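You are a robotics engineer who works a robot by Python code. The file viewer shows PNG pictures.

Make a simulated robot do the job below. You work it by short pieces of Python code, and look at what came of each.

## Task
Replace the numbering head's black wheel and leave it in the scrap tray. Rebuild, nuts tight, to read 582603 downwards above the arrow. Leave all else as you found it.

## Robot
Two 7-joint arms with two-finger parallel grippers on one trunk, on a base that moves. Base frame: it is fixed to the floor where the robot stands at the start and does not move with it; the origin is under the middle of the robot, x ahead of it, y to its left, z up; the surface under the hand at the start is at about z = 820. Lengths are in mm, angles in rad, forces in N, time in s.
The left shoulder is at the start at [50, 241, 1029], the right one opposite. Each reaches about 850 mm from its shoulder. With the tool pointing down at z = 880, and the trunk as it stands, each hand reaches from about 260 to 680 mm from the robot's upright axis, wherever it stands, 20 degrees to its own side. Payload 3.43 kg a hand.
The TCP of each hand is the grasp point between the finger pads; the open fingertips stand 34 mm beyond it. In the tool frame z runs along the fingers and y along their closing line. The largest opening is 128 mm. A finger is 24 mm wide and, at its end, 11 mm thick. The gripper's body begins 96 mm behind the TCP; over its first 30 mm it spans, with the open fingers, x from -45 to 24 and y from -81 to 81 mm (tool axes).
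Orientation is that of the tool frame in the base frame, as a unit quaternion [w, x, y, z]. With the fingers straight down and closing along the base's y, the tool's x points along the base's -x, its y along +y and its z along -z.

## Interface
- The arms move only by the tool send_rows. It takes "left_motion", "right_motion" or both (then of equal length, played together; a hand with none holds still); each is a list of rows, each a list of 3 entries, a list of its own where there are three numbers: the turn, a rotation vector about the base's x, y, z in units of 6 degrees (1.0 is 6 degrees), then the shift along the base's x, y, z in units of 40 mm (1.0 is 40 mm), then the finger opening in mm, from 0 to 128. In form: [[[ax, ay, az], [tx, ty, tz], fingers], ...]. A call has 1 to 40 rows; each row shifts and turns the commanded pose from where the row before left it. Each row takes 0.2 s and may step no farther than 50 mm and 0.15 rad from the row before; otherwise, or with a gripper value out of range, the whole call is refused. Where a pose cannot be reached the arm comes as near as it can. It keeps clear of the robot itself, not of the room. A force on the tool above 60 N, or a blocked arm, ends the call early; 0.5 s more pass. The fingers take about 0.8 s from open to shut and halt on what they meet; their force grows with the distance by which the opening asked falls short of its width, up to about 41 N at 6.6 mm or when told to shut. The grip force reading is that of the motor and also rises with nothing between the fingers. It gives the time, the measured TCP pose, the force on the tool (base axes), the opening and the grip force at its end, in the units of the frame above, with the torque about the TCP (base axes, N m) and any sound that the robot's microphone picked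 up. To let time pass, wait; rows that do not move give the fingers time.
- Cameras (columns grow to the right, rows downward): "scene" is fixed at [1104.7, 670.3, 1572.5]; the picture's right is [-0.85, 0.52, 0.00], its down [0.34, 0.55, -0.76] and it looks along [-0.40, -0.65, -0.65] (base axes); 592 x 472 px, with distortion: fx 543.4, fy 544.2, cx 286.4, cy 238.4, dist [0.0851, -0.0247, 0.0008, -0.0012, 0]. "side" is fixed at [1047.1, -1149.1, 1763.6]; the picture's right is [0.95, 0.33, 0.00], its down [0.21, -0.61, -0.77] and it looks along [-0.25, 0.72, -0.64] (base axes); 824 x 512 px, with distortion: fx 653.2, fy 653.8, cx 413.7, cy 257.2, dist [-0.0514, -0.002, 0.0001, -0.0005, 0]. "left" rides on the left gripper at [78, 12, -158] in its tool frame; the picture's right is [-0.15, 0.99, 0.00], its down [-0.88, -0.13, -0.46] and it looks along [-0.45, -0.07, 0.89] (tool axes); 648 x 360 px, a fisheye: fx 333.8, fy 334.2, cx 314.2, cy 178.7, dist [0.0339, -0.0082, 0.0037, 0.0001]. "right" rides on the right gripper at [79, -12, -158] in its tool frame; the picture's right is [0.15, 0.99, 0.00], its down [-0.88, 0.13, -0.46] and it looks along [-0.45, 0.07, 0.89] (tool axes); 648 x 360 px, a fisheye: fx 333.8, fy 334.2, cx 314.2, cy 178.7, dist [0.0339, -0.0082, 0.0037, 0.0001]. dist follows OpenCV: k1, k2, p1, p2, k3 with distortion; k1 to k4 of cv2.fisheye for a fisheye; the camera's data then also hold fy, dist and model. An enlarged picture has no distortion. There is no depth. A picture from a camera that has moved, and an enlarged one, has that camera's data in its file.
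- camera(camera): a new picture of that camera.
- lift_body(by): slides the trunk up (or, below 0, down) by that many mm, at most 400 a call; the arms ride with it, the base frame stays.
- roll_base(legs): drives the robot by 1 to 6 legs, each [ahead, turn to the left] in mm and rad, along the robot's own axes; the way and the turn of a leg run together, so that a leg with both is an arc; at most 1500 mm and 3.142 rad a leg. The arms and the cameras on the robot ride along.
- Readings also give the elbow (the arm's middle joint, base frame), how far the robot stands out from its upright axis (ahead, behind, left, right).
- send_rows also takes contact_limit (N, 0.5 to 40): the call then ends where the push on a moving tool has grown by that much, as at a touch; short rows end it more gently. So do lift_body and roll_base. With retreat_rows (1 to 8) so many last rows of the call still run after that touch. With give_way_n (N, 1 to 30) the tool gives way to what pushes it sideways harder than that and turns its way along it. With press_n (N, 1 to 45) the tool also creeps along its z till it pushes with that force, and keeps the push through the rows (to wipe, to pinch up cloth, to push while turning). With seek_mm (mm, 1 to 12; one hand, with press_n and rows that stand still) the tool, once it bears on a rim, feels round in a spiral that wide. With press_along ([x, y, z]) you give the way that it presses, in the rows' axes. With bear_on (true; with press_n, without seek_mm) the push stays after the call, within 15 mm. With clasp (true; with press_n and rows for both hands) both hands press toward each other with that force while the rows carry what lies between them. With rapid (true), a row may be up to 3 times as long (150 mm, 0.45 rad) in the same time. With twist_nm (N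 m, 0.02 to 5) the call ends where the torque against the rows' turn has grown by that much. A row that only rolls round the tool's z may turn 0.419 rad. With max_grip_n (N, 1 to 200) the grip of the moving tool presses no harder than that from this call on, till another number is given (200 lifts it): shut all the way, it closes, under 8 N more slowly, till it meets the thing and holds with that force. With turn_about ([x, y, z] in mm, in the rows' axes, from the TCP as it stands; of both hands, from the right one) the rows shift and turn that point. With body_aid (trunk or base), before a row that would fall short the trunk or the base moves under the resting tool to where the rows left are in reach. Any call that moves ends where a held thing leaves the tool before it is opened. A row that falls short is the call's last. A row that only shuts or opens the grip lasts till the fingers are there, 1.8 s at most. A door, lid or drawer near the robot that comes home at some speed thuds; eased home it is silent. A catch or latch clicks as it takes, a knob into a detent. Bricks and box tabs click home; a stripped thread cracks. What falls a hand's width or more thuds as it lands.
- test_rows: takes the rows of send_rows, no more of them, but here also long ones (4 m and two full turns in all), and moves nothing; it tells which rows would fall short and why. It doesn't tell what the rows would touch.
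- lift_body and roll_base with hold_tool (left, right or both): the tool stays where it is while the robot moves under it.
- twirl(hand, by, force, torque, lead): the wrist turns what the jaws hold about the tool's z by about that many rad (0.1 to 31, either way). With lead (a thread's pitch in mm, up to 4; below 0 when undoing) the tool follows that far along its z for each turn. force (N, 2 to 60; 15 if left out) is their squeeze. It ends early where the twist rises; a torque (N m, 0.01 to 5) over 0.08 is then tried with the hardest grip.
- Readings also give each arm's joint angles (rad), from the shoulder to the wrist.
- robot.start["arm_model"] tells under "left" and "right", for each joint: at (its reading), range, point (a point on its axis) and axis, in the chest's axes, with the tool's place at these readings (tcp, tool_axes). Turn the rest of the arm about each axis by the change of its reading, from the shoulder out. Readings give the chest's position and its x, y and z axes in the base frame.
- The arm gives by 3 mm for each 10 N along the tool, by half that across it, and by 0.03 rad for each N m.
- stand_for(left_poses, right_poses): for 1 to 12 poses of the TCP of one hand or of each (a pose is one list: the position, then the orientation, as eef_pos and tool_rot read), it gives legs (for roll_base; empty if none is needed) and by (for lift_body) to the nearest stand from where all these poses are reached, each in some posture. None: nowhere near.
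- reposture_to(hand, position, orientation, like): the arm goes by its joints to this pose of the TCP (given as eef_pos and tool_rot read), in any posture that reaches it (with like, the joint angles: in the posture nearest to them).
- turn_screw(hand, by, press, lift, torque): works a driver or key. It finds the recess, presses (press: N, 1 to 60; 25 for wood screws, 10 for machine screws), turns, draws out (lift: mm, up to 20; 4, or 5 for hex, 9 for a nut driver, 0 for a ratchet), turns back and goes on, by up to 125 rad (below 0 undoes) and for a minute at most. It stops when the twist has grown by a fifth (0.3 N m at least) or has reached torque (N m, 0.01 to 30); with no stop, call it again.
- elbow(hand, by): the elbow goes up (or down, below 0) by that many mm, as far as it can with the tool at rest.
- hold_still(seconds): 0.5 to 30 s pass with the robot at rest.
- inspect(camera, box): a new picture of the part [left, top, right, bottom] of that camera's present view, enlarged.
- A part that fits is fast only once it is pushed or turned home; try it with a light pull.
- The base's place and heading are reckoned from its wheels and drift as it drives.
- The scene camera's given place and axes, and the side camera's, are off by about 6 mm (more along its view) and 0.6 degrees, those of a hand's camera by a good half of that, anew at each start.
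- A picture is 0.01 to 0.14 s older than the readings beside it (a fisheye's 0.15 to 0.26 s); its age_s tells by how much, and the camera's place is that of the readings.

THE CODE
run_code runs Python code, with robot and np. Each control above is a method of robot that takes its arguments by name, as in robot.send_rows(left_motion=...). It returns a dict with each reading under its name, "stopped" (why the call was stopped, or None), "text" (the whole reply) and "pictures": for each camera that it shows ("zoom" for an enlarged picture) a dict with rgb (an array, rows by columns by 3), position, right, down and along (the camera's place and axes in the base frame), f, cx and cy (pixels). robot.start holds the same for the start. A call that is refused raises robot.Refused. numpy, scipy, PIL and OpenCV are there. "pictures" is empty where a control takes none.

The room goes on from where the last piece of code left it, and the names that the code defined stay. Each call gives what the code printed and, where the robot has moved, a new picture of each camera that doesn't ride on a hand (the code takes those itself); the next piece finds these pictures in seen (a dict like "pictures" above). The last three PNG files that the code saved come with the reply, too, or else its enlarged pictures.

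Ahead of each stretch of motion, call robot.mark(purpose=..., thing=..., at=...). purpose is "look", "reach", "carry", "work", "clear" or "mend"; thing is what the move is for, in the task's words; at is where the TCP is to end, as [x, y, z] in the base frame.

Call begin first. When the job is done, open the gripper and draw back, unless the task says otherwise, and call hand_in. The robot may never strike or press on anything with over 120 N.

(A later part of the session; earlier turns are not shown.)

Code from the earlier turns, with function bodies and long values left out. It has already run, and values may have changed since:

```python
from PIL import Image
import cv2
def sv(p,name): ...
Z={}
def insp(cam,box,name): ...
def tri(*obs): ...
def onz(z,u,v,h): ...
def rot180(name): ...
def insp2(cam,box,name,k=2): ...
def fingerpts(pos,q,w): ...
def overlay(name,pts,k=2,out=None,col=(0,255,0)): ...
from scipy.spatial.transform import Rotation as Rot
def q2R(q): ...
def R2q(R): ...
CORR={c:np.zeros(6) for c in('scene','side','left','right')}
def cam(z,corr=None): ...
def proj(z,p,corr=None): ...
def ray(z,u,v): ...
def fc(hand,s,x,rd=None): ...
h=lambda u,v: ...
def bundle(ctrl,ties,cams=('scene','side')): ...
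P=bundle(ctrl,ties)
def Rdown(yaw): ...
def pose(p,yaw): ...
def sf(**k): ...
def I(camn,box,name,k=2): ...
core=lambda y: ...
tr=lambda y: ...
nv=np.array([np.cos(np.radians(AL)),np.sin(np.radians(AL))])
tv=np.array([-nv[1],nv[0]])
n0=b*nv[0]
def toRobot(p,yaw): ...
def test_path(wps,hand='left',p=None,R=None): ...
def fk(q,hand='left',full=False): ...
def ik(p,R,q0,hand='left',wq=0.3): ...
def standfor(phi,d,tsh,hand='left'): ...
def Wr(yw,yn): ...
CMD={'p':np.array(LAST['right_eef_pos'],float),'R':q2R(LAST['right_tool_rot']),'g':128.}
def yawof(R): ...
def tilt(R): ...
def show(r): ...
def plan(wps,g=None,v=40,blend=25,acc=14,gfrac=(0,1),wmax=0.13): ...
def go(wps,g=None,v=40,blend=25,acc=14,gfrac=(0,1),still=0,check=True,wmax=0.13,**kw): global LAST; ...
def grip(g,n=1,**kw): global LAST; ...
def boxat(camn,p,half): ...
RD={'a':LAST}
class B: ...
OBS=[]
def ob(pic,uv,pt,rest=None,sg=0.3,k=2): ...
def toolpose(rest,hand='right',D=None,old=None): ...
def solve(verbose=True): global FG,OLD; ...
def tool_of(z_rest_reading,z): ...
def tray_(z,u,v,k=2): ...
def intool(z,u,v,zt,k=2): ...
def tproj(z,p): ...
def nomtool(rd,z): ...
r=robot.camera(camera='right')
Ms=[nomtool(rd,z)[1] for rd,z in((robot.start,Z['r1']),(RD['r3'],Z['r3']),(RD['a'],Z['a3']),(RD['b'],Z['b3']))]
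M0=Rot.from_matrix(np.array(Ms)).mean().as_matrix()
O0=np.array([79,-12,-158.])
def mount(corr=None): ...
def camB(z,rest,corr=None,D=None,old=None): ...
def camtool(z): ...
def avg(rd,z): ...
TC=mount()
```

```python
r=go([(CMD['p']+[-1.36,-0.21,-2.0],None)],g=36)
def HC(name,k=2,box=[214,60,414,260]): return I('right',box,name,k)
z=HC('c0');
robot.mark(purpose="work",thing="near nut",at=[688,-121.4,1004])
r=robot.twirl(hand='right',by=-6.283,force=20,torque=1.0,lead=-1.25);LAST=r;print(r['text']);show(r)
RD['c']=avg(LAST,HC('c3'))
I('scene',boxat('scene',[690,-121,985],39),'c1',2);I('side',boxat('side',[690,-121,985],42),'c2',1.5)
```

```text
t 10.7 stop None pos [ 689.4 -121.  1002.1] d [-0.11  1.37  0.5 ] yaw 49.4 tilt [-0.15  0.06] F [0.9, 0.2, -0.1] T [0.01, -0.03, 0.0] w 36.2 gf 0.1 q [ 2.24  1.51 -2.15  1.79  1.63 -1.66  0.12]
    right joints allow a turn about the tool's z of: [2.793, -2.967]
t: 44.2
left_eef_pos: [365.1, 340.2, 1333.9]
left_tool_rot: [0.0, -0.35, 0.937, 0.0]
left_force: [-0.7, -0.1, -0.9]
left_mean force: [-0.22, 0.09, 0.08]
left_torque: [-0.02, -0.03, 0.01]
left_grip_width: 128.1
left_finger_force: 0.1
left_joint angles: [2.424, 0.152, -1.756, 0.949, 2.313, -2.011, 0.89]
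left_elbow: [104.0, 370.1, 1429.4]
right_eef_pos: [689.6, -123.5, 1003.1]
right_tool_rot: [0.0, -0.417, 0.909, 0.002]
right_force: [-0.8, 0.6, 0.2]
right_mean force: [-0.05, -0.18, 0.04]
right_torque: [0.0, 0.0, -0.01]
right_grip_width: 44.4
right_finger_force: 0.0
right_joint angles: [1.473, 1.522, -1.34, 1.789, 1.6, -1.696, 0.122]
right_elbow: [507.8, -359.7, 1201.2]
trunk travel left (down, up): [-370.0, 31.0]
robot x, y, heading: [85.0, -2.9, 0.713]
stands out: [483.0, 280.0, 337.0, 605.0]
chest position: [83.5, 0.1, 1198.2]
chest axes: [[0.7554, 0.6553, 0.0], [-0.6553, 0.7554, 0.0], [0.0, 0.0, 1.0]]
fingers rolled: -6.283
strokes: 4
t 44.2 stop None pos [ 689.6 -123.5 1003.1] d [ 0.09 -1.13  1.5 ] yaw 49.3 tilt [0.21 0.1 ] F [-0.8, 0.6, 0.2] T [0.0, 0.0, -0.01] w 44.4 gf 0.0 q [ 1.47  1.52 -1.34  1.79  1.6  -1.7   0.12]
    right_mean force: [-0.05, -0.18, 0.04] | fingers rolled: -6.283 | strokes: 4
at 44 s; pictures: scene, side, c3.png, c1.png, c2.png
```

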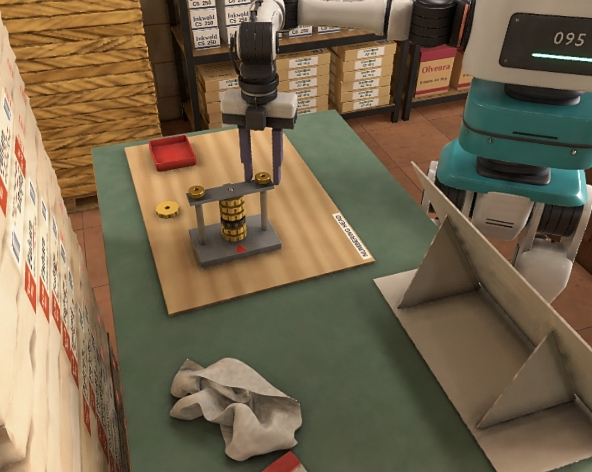

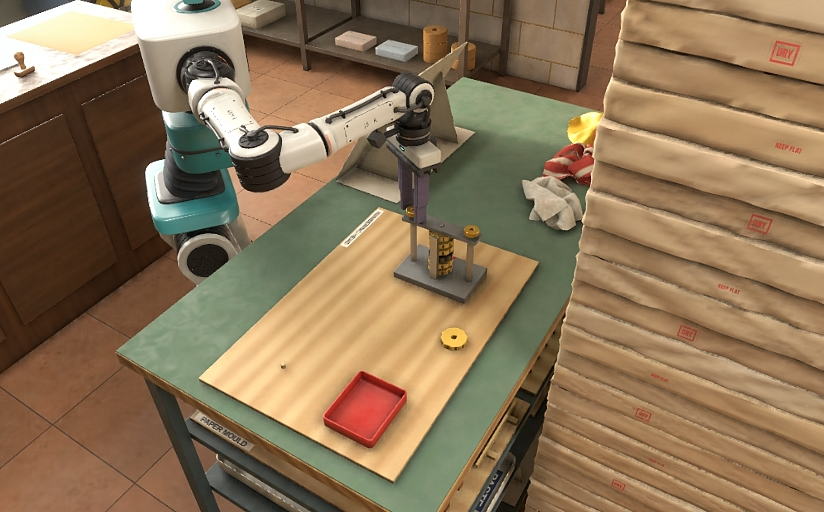

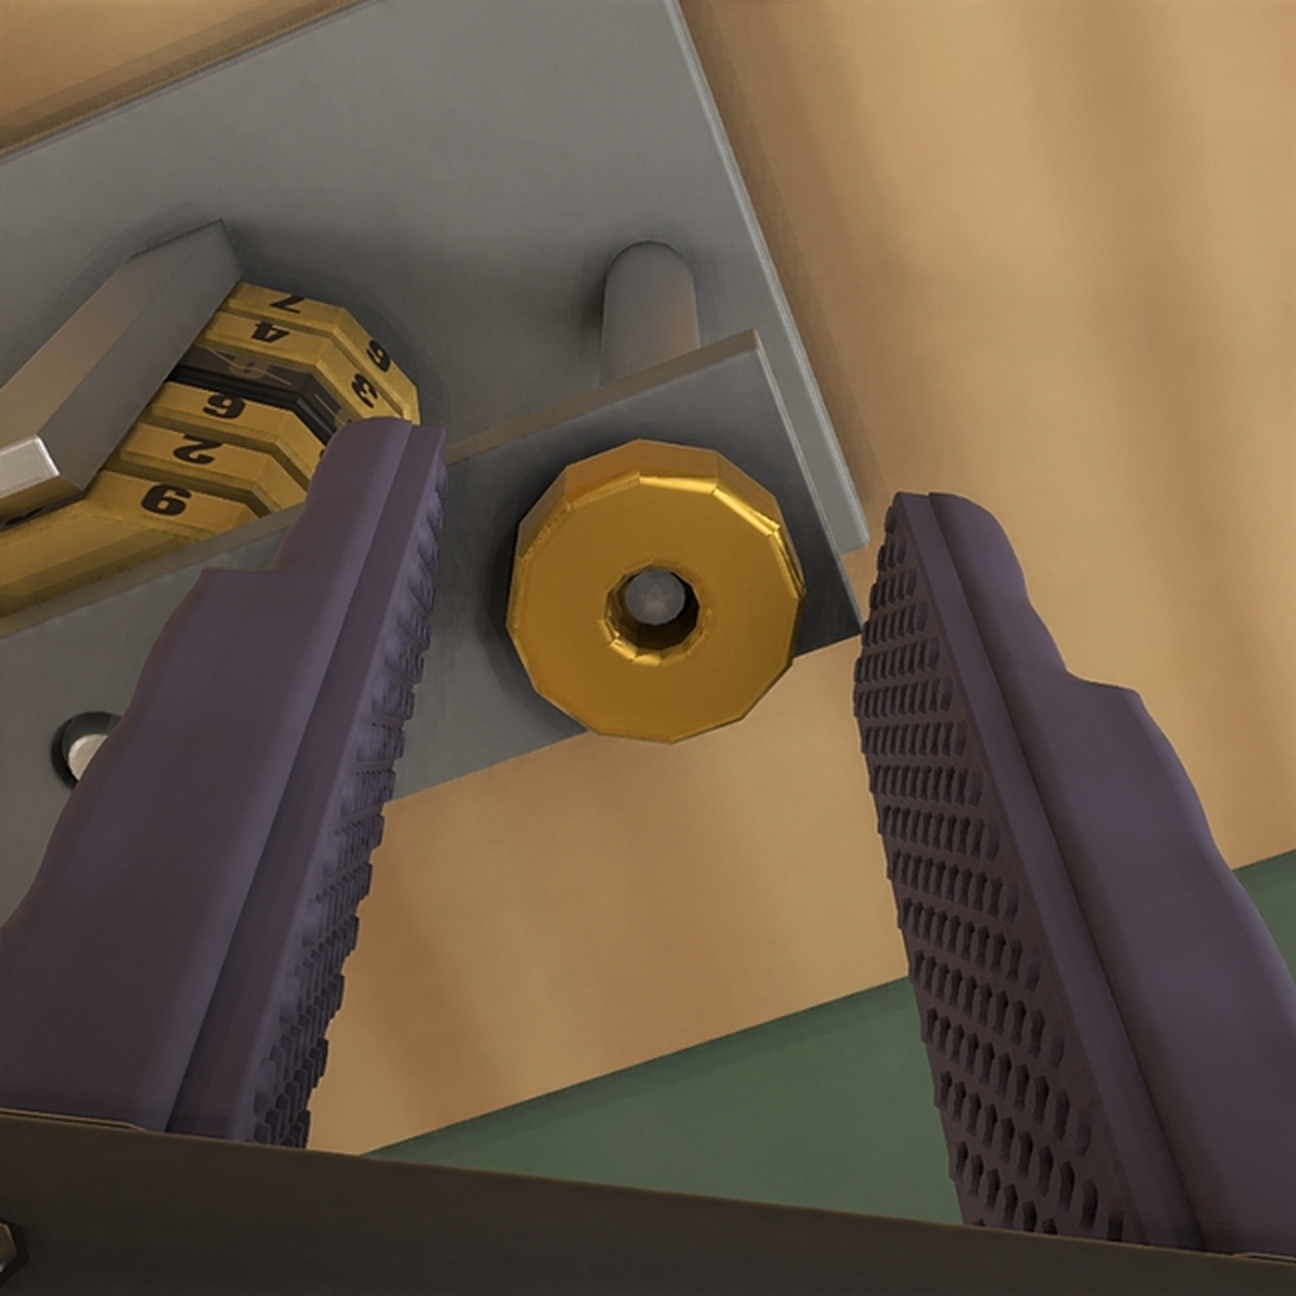

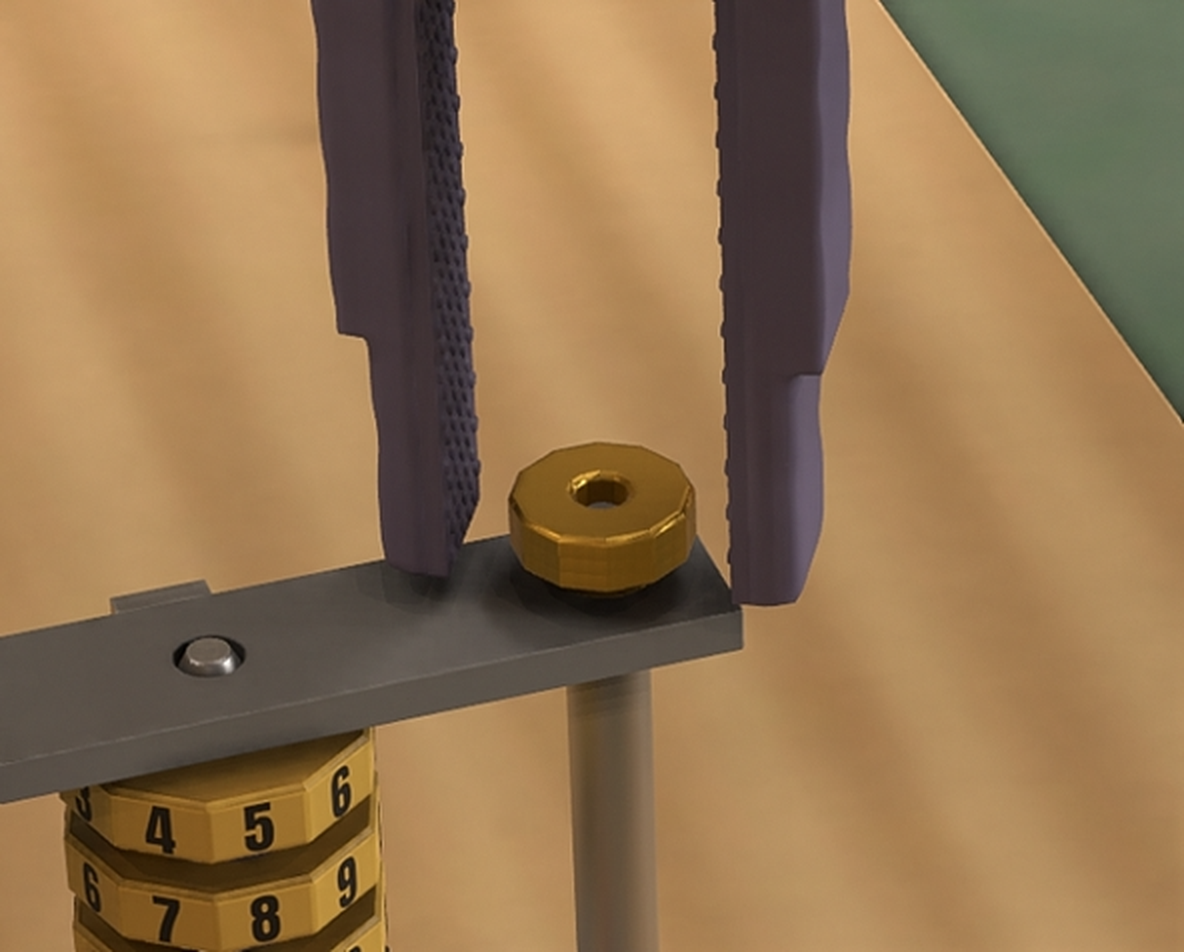

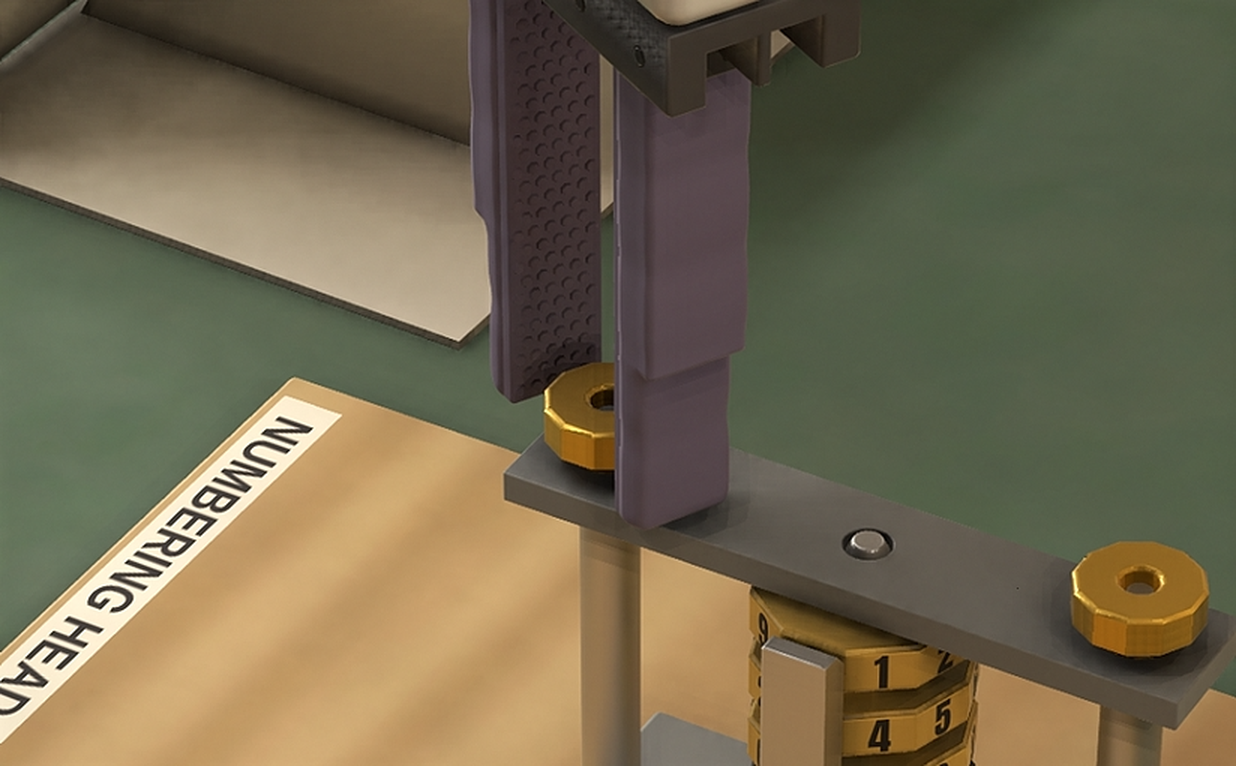

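```python
def H(u,v,k=2): return (u+.5)/k-.5,(v+.5)/k-.5
def onvert(z,u,v,xy,k=2):
    o,d=ray(z,*H(u,v,k));t=((np.array(xy)-o[:2])@d[:2])/(d[:2]@d[:2]);return o+d*t
for pic,uv,uvp in(('b1',(600,498),(208,655)),('c1',(602,488),(210,651))):
    print(onvert(Z[pic],*uv,P['nutB'][:2]),onvert(Z[pic],*uvp,P['pin'][:2]))
# sub-pixel shift of nut's near face between b1 and c1
def crop(z,p,hw,hh,k=4):
    c=proj(z,p);M=np.array([[1/k,0,c[0]-hw],[0,1/k,c[1]-hh]]);return cv2.warpAffine(z['rgb'],M,(2*hw*k,2*hh*k),flags=cv2.INTER_CUBIC|cv2.WARP_INVERSE_MAP)
A_=crop(Z['b1'],P['nutB'],60,70);B_=crop(Z['c1'],P['nutB'],60,70)
Image.fromarray(np.hstack([A_,B_])).save('cmp.png')
print(proj(Z['b1'],P['nutB']+[0,0,1])-proj(Z['b1'],P['nutB']))
for im in(A_,B_):
    g=im[:,235:245].astype(float).mean(1);y=g[:,0]-g[:,2]*1.8;d=np.diff(cv2.GaussianBlur(g[:,2:3],(1,9),2)[:,0]);print(np.argmin(d[150:230])+150)
```

```text
[ 688.1  -121.42  980.14] [ 752.63 -133.82  965.63]
[ 688.02 -121.37  981.28] [ 752.57 -133.8   965.63]
[-0.1  -2.63]
186
173
at 44 s; pictures: cmp.png
```

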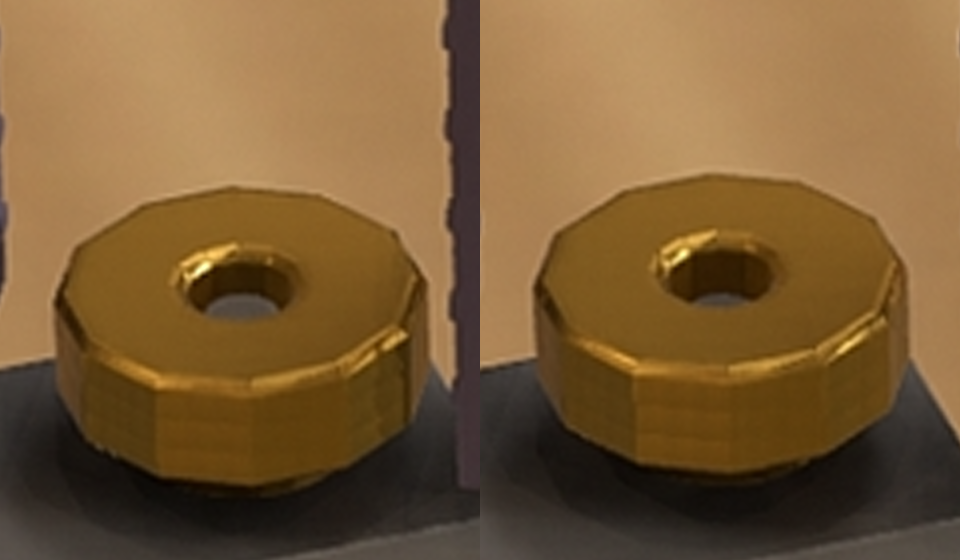

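```python
print('nut in tool',intool(Z['c3'],655,612,22.6), RD['c']['right_eef_pos'])
CMD['p']=CMD['p']+[0,0,1.25];CMD['g']=44.4
def rollrows(deg,g,step=22.5):
    n=int(np.ceil(abs(deg)/step))+1;st=np.ones(n);st[0]=st[-1]=.5;st=st*deg/st.sum()
    return [[[0,0,float(a/6)],[0,0,0],float(g)] for a in st]
def zrow(dz,g): return [[[0,0,0],[0,0,float(dz/40)],float(g)]]
def send(rows,**kw):
    global LAST
    r=robot.send_rows(right_motion=rows,**kw);LAST=r
    if not r['stopped']:
        for a,t,g in rows:
            CMD['R']=Rot.from_rotvec(np.radians(np.array(a)*6.)).as_matrix()@CMD['R'];CMD['p']=CMD['p']+np.array(t)*40;CMD['g']=g
    show(r);return r
GN=24.5
def undo_stroke(deg,pull=1.3,back=0):
    rise=1.25*deg/360;rows=[]
    if back: rows+=zrow(0,37)+zrow(-pull,37)+rollrows(-back,37)
    rows+=zrow(0,GN)+zrow(0,GN)+zrow(rise+pull,GN)+rollrows(deg,GN)+zrow(0,GN)*3
    print(len(rows));return send(rows)
robot.mark(purpose="work",thing="near nut",at=[688,-121.4,1008])
r=undo_stroke(150)
HC('d0');I('scene',boxat('scene',[690,-121,985],39),'d1',2)
```

```text
nut in tool [-0.58 -0.02 22.6 ] [np.float64(689.1180457938711), np.float64(-122.55239163692163), np.float64(1002.9100764159216)]
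14
t 47.6 stop None pos [ 689.  -121.6 1003.7] d [-0.51  0.77 -0.97] yaw -160.3 tilt [-0.36  0.05] F [0.4, 2.9, -5.4] T [-0.01, -0.04, -0.02] w 28.4 gf 23.8 q [ 1.36  1.51 -1.22  1.79  1.59 -1.72 -2.49]
    right_mean force: [0.87, 1.97, -5.1] | right joints allow a turn about the tool's z of: [5.411, -0.524]
at 48 s; pictures: scene, side, d0.png, d1.png
```

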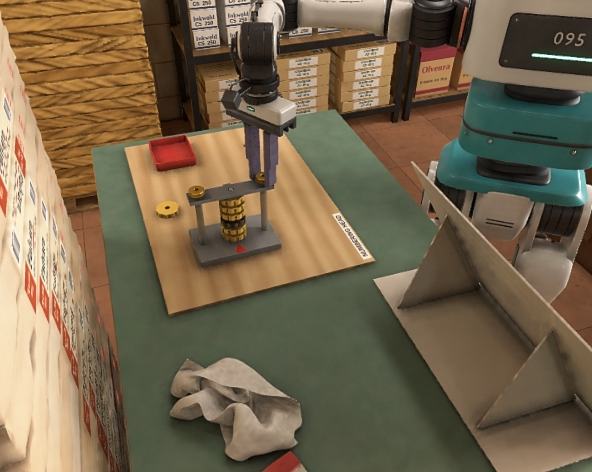

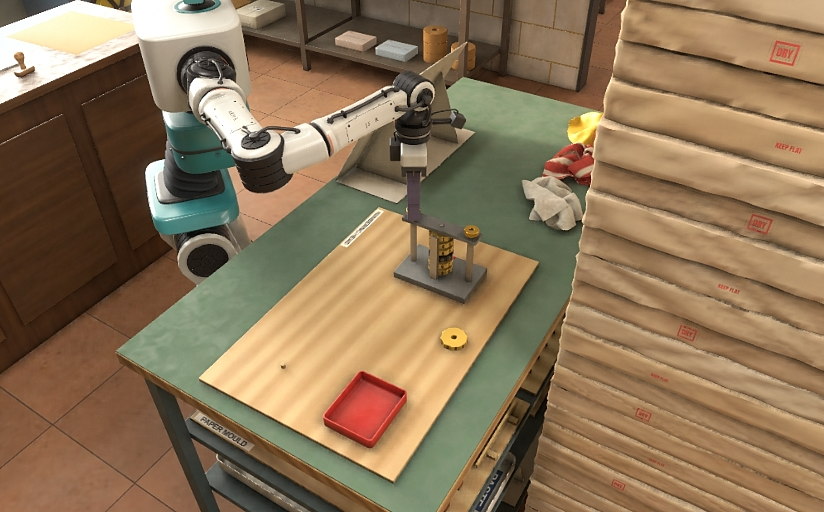

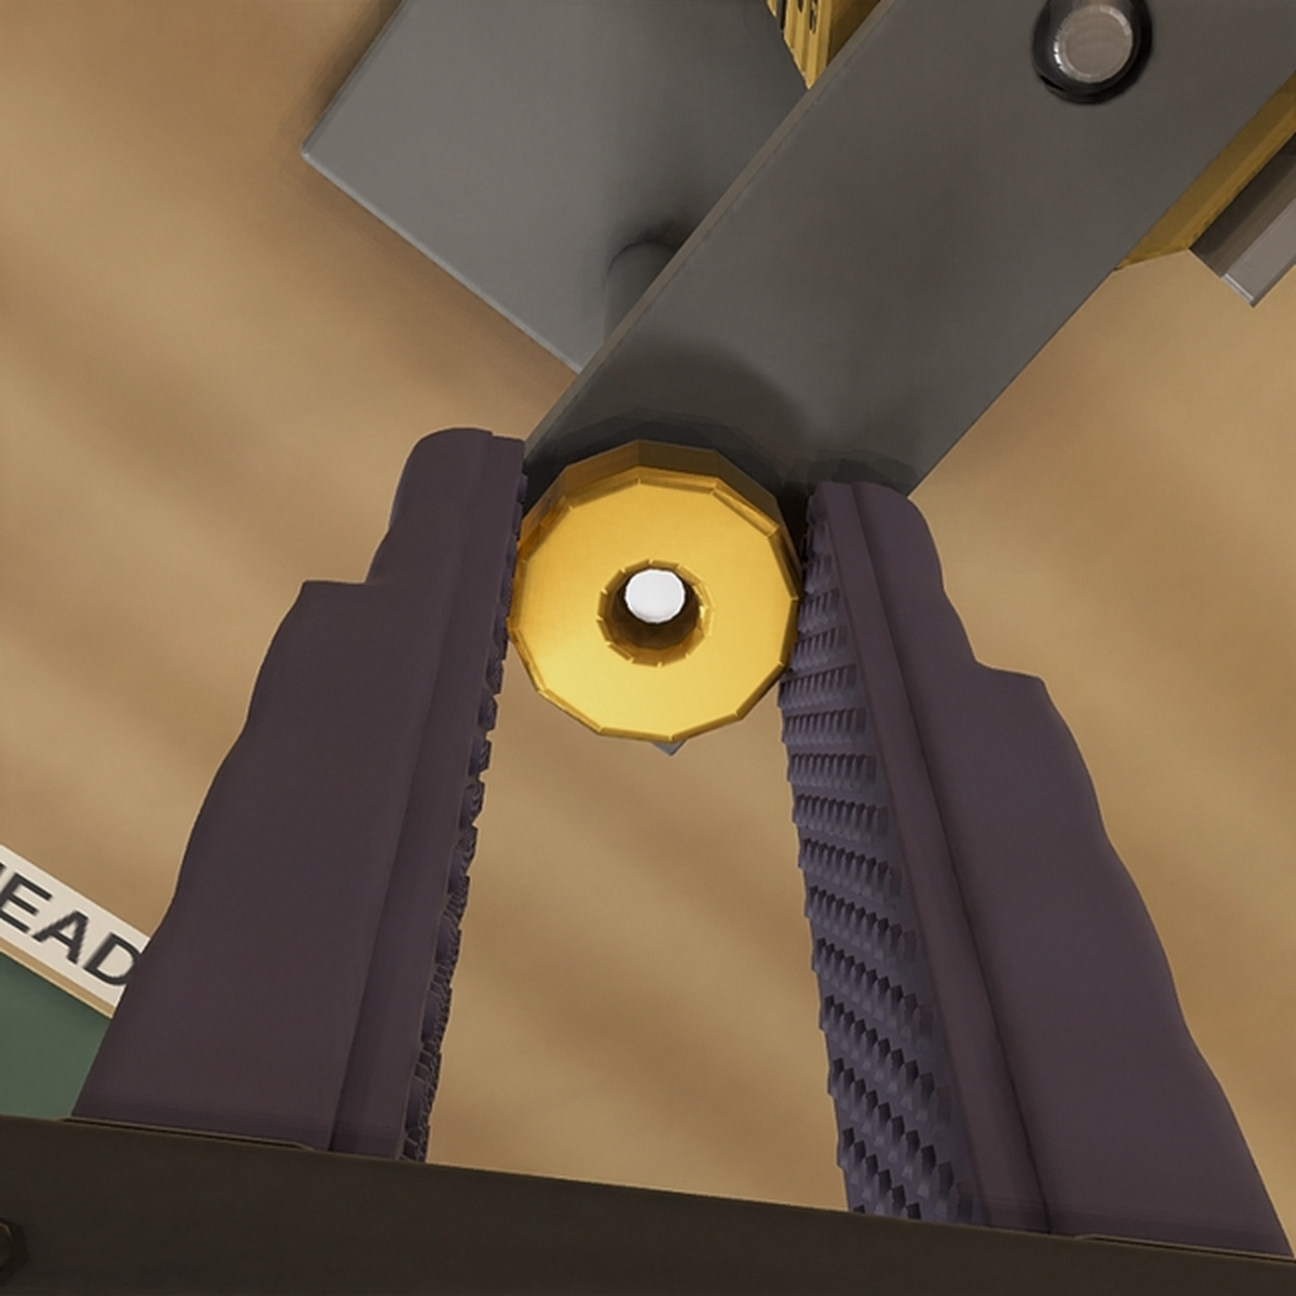

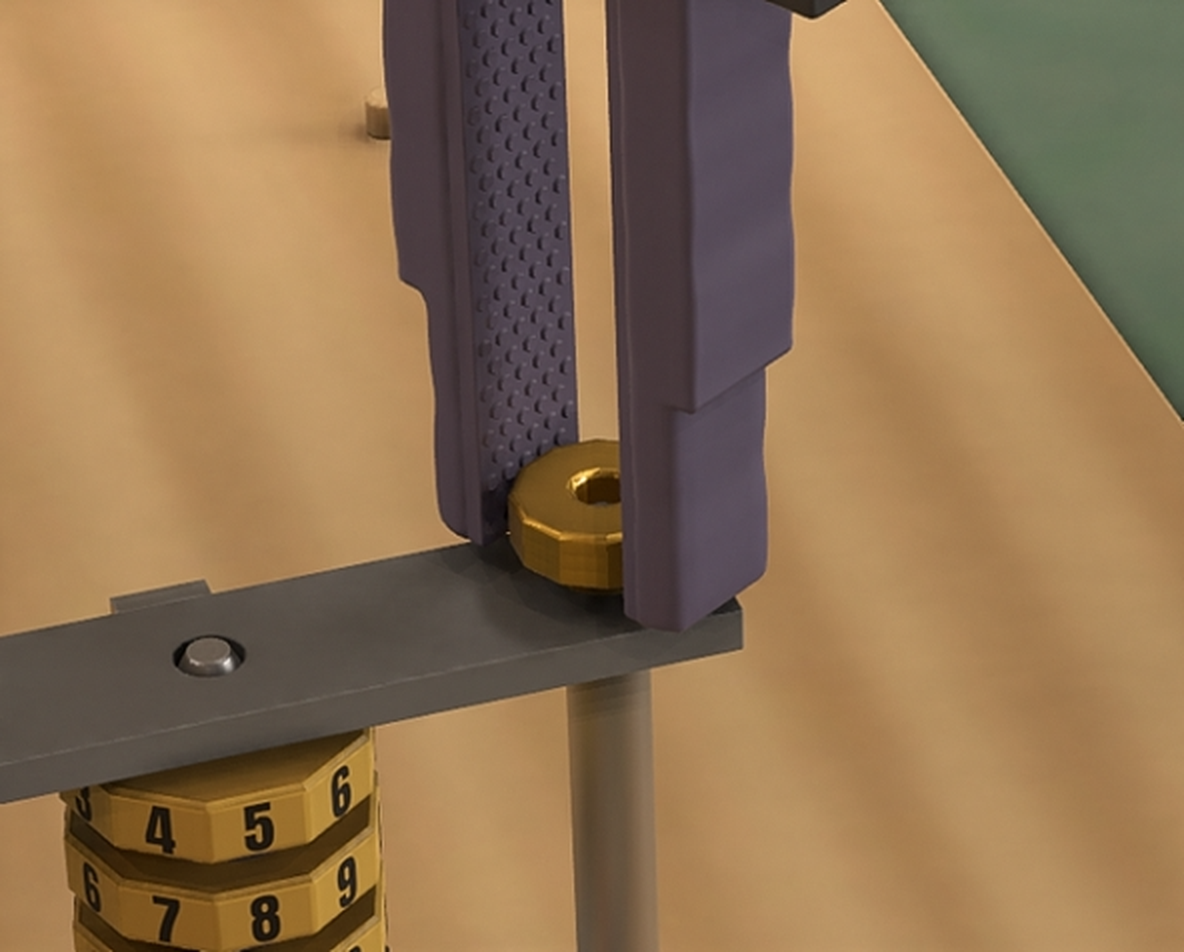

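```python
turns=1+150/360
for i in range(5):
    r=undo_stroke(300,back=300);turns+=300/360
    print('turns',turns)
    if r['stopped'] or r['right_mean force'][2]>-1.8: break
HC('d0',1.5);I('scene',boxat('scene',[690,-121,985],39),'d1',2)
```

```text
38
t 56.8 stop None pos [ 687.9 -122.6 1005.3] d [-1.61 -0.23 -0.41] yaw -160.2 tilt [-0.4   0.28] F [-2.3, 1.6, -2.6] T [0.04, 0.03, 0.01] w 28.4 gf 23.5 q [ 1.12  1.5  -0.97  1.79  1.57 -1.73 -2.5 ]
    right_mean force: [-1.89, 1.68, -2.63] | right joints allow a turn about the tool's z of: [5.411, -0.524]
turns 2.25
38
t 66.0 stop None pos [ 688.6 -121.5 1006.5] d [-0.91  0.87 -0.25] yaw -160.2 tilt [-0.13  0.09] F [-1.3, 3.4, -2.4] T [0.05, 0.01, 0.0] w 28.4 gf 24.3 q [ 0.89  1.5  -0.73  1.79  1.56 -1.73 -2.5 ]
    right_mean force: [-1.57, 3.05, -2.73] | right joints allow a turn about the tool's z of: [5.411, -0.524]
turns 3.0833333333333335
38
t 75.4 stop None pos [ 688.9 -121.7 1007.3] d [-0.61  0.67 -0.5 ] yaw -160.5 tilt [-0.38  0.17] F [2.5, 2.7, -1.6] T [-0.01, 0.01, 0.0] w 28.4 gf 23.8 q [ 0.76  1.48 -0.6   1.79  1.54 -1.76 -2.49]
    right_mean force: [2.22, 2.22, -2.0] | right joints allow a turn about the tool's z of: [5.411, -0.524]
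turns 3.916666666666667
38
t 84.4 stop None pos [ 689.5 -120.3 1010.2] d [-0.01  2.07  1.36] yaw -160.2 tilt [-0.07 -0.25] F [4.4, 0.7, 1.8] T [0.02, -0.09, -0.01] w 28.7 gf 23.7 q [ 0.72  1.48 -0.55  1.8   1.54 -1.75 -2.5 ]
    right_mean force: [3.74, 1.08, 2.08] | right joints allow a turn about the tool's z of: [5.411, -0.524]
turns 4.75
at 84 s; pictures: scene, side, d0.png, d1.png
```

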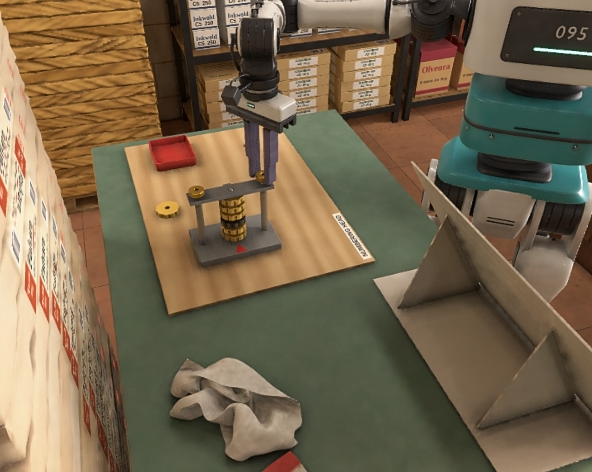

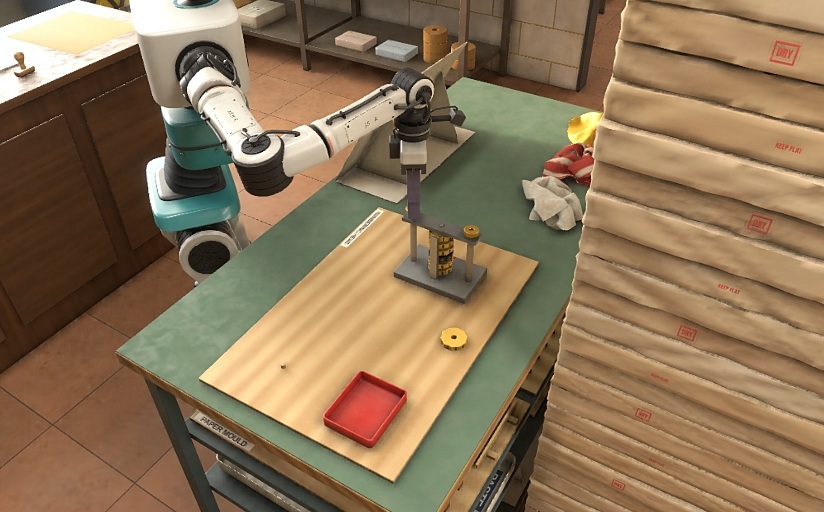

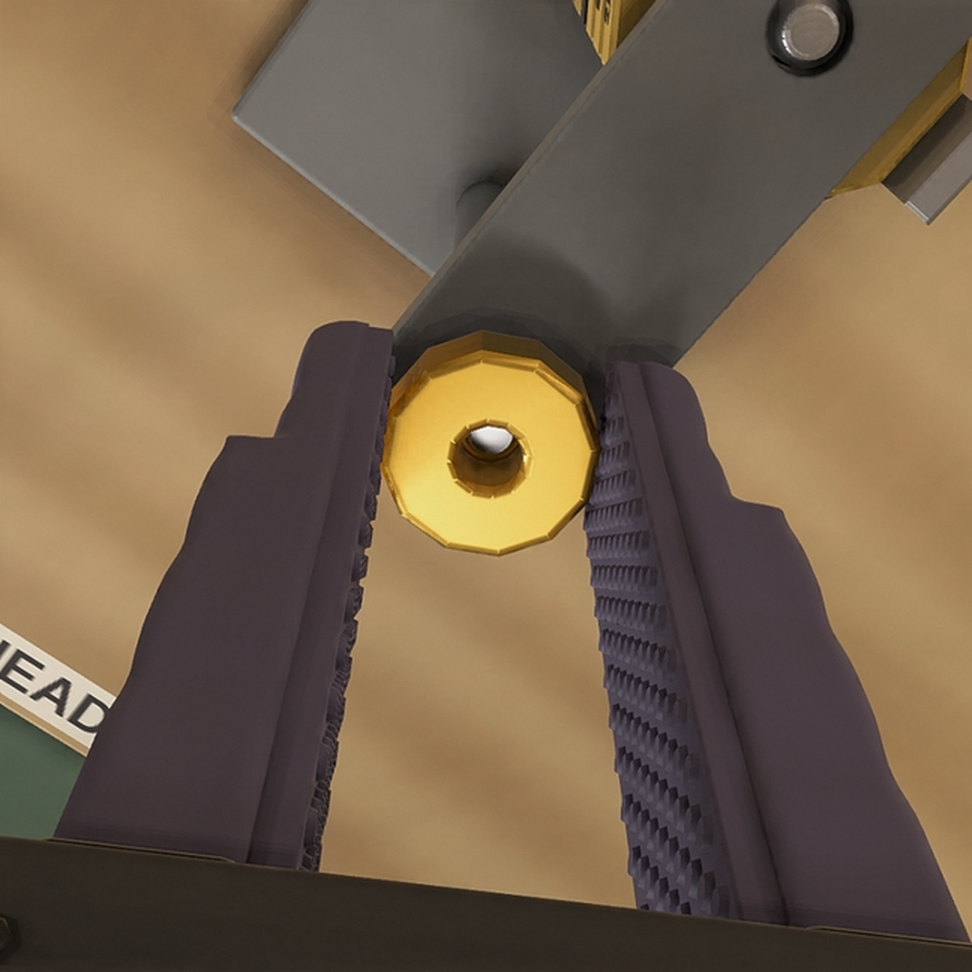

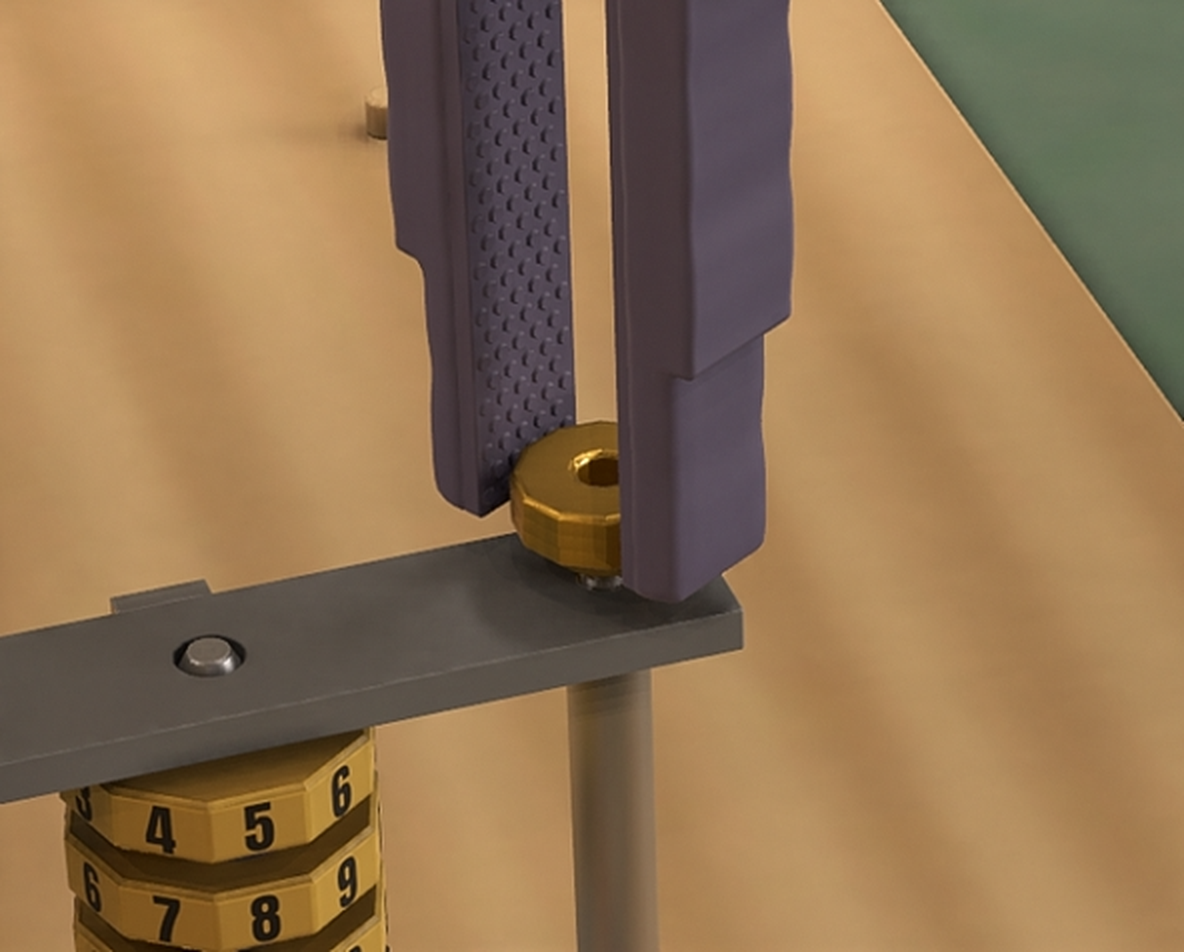

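```python
print(onvert(Z['d1'],601,467,P['nutB'][:2]),CMD['p'])
pB_cmd=CMD['p'].copy()
robot.mark(purpose="carry",thing="near nut",at=[688,-121.4,1025])
r=send(zrow(1.5,GN)*3+zrow(3,GN)*4,contact_limit=8)
HC('d0',1.5);I('scene',boxat('scene',[690,-121,985],39),'d1',2)
```

```text
[ 688.04 -121.38  985.26] [ 689.51 -122.37 1008.84]
t 86.2 stop None pos [ 689.2 -122.4 1026.9] d [-0.31 -0.03  1.56] yaw -160.5 tilt [-0.38  0.17] F [0.6, 0.5, -0.4] T [0.01, 0.02, -0.01] w 28.6 gf 24.2 q [ 0.76  1.46 -0.52  1.78  1.54 -1.83 -2.49]
    right joints allow a turn about the tool's z of: [5.411, -0.524]
at 86 s; pictures: scene, side, d0.png, d1.png
```

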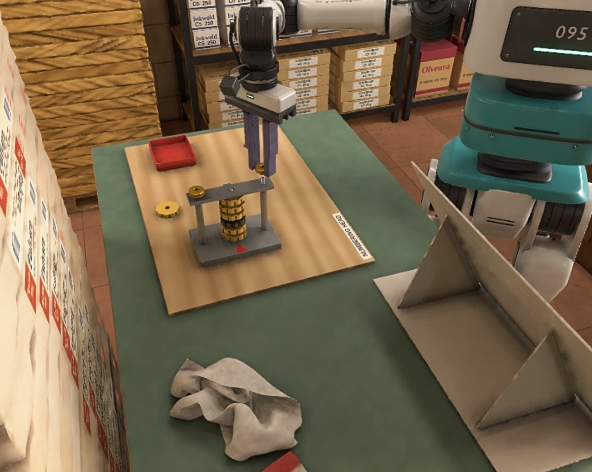

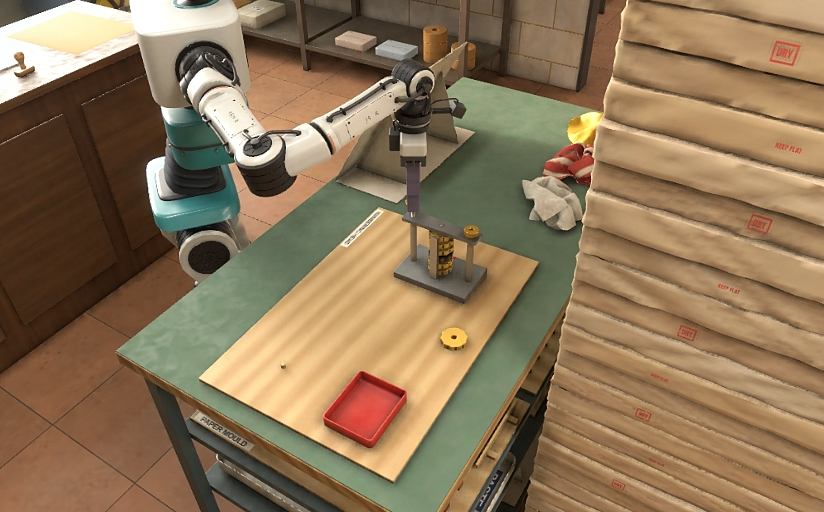

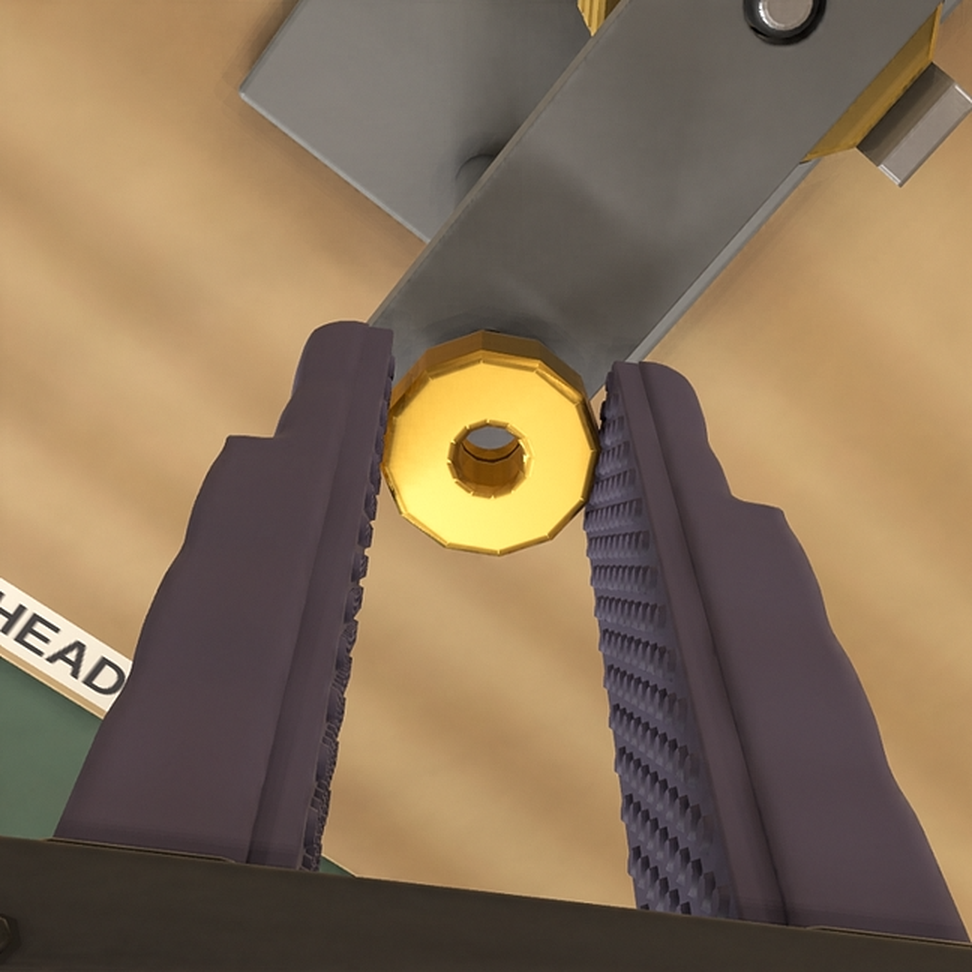

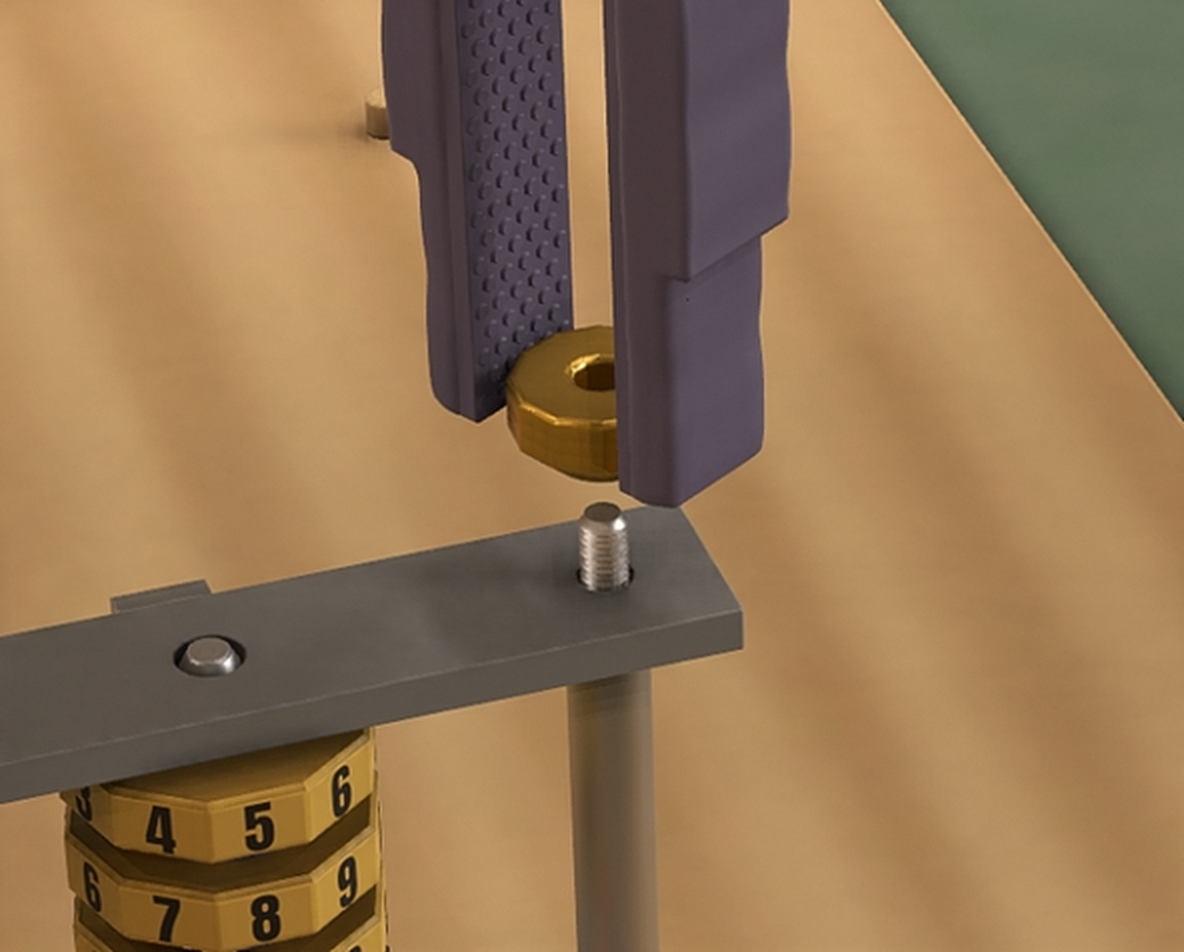

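```python
def NT(n,t,z): return np.array([*(nv*(n0+n)+tv*t),z])
print('nut top',onvert(Z['d1'],598,372,P['nutB'][:2]),'stud top',onvert(Z['d1'],602,511,P['nutB'][:2]),camtool(Z['d0'])[0])
PB=NT(372,-100,869);print(PB)
robot.mark(purpose="carry",thing="near nut",at=[float(a) for a in PB])
r=go([(CMD['p']+[0,0,8],None),(NT(372,-100,1020),139.5),(NT(372,-100,879),79.5)],blend=[8,80],wmax=0.145)
HC('e0',1.5);I('side',boxat('side',NT(372,-100,850),42),'e2',1.5)
```

```text
nut top [ 687.95 -121.34 1003.  ] stud top [ 688.14 -121.44  976.91] [ 689.1  -121.58 1026.37]
[ 664.24 -241.29  869.  ]
t 90.1 stop None pos [ 660.6 -239.5  880.4] d [-3.64  1.79  1.4 ] yaw 79.4 tilt [0.04 0.48] F [-0.3, 0.1, -0.6] T [0.03, 0.03, 0.01] w 28.6 gf 24.0 q [ 0.56  1.86 -1.07  1.83  1.71 -1.05 -0.67]
    right joints allow a turn about the tool's z of: [3.665, -2.269]
at 90 s; pictures: scene, side, e0.png, e2.png
```

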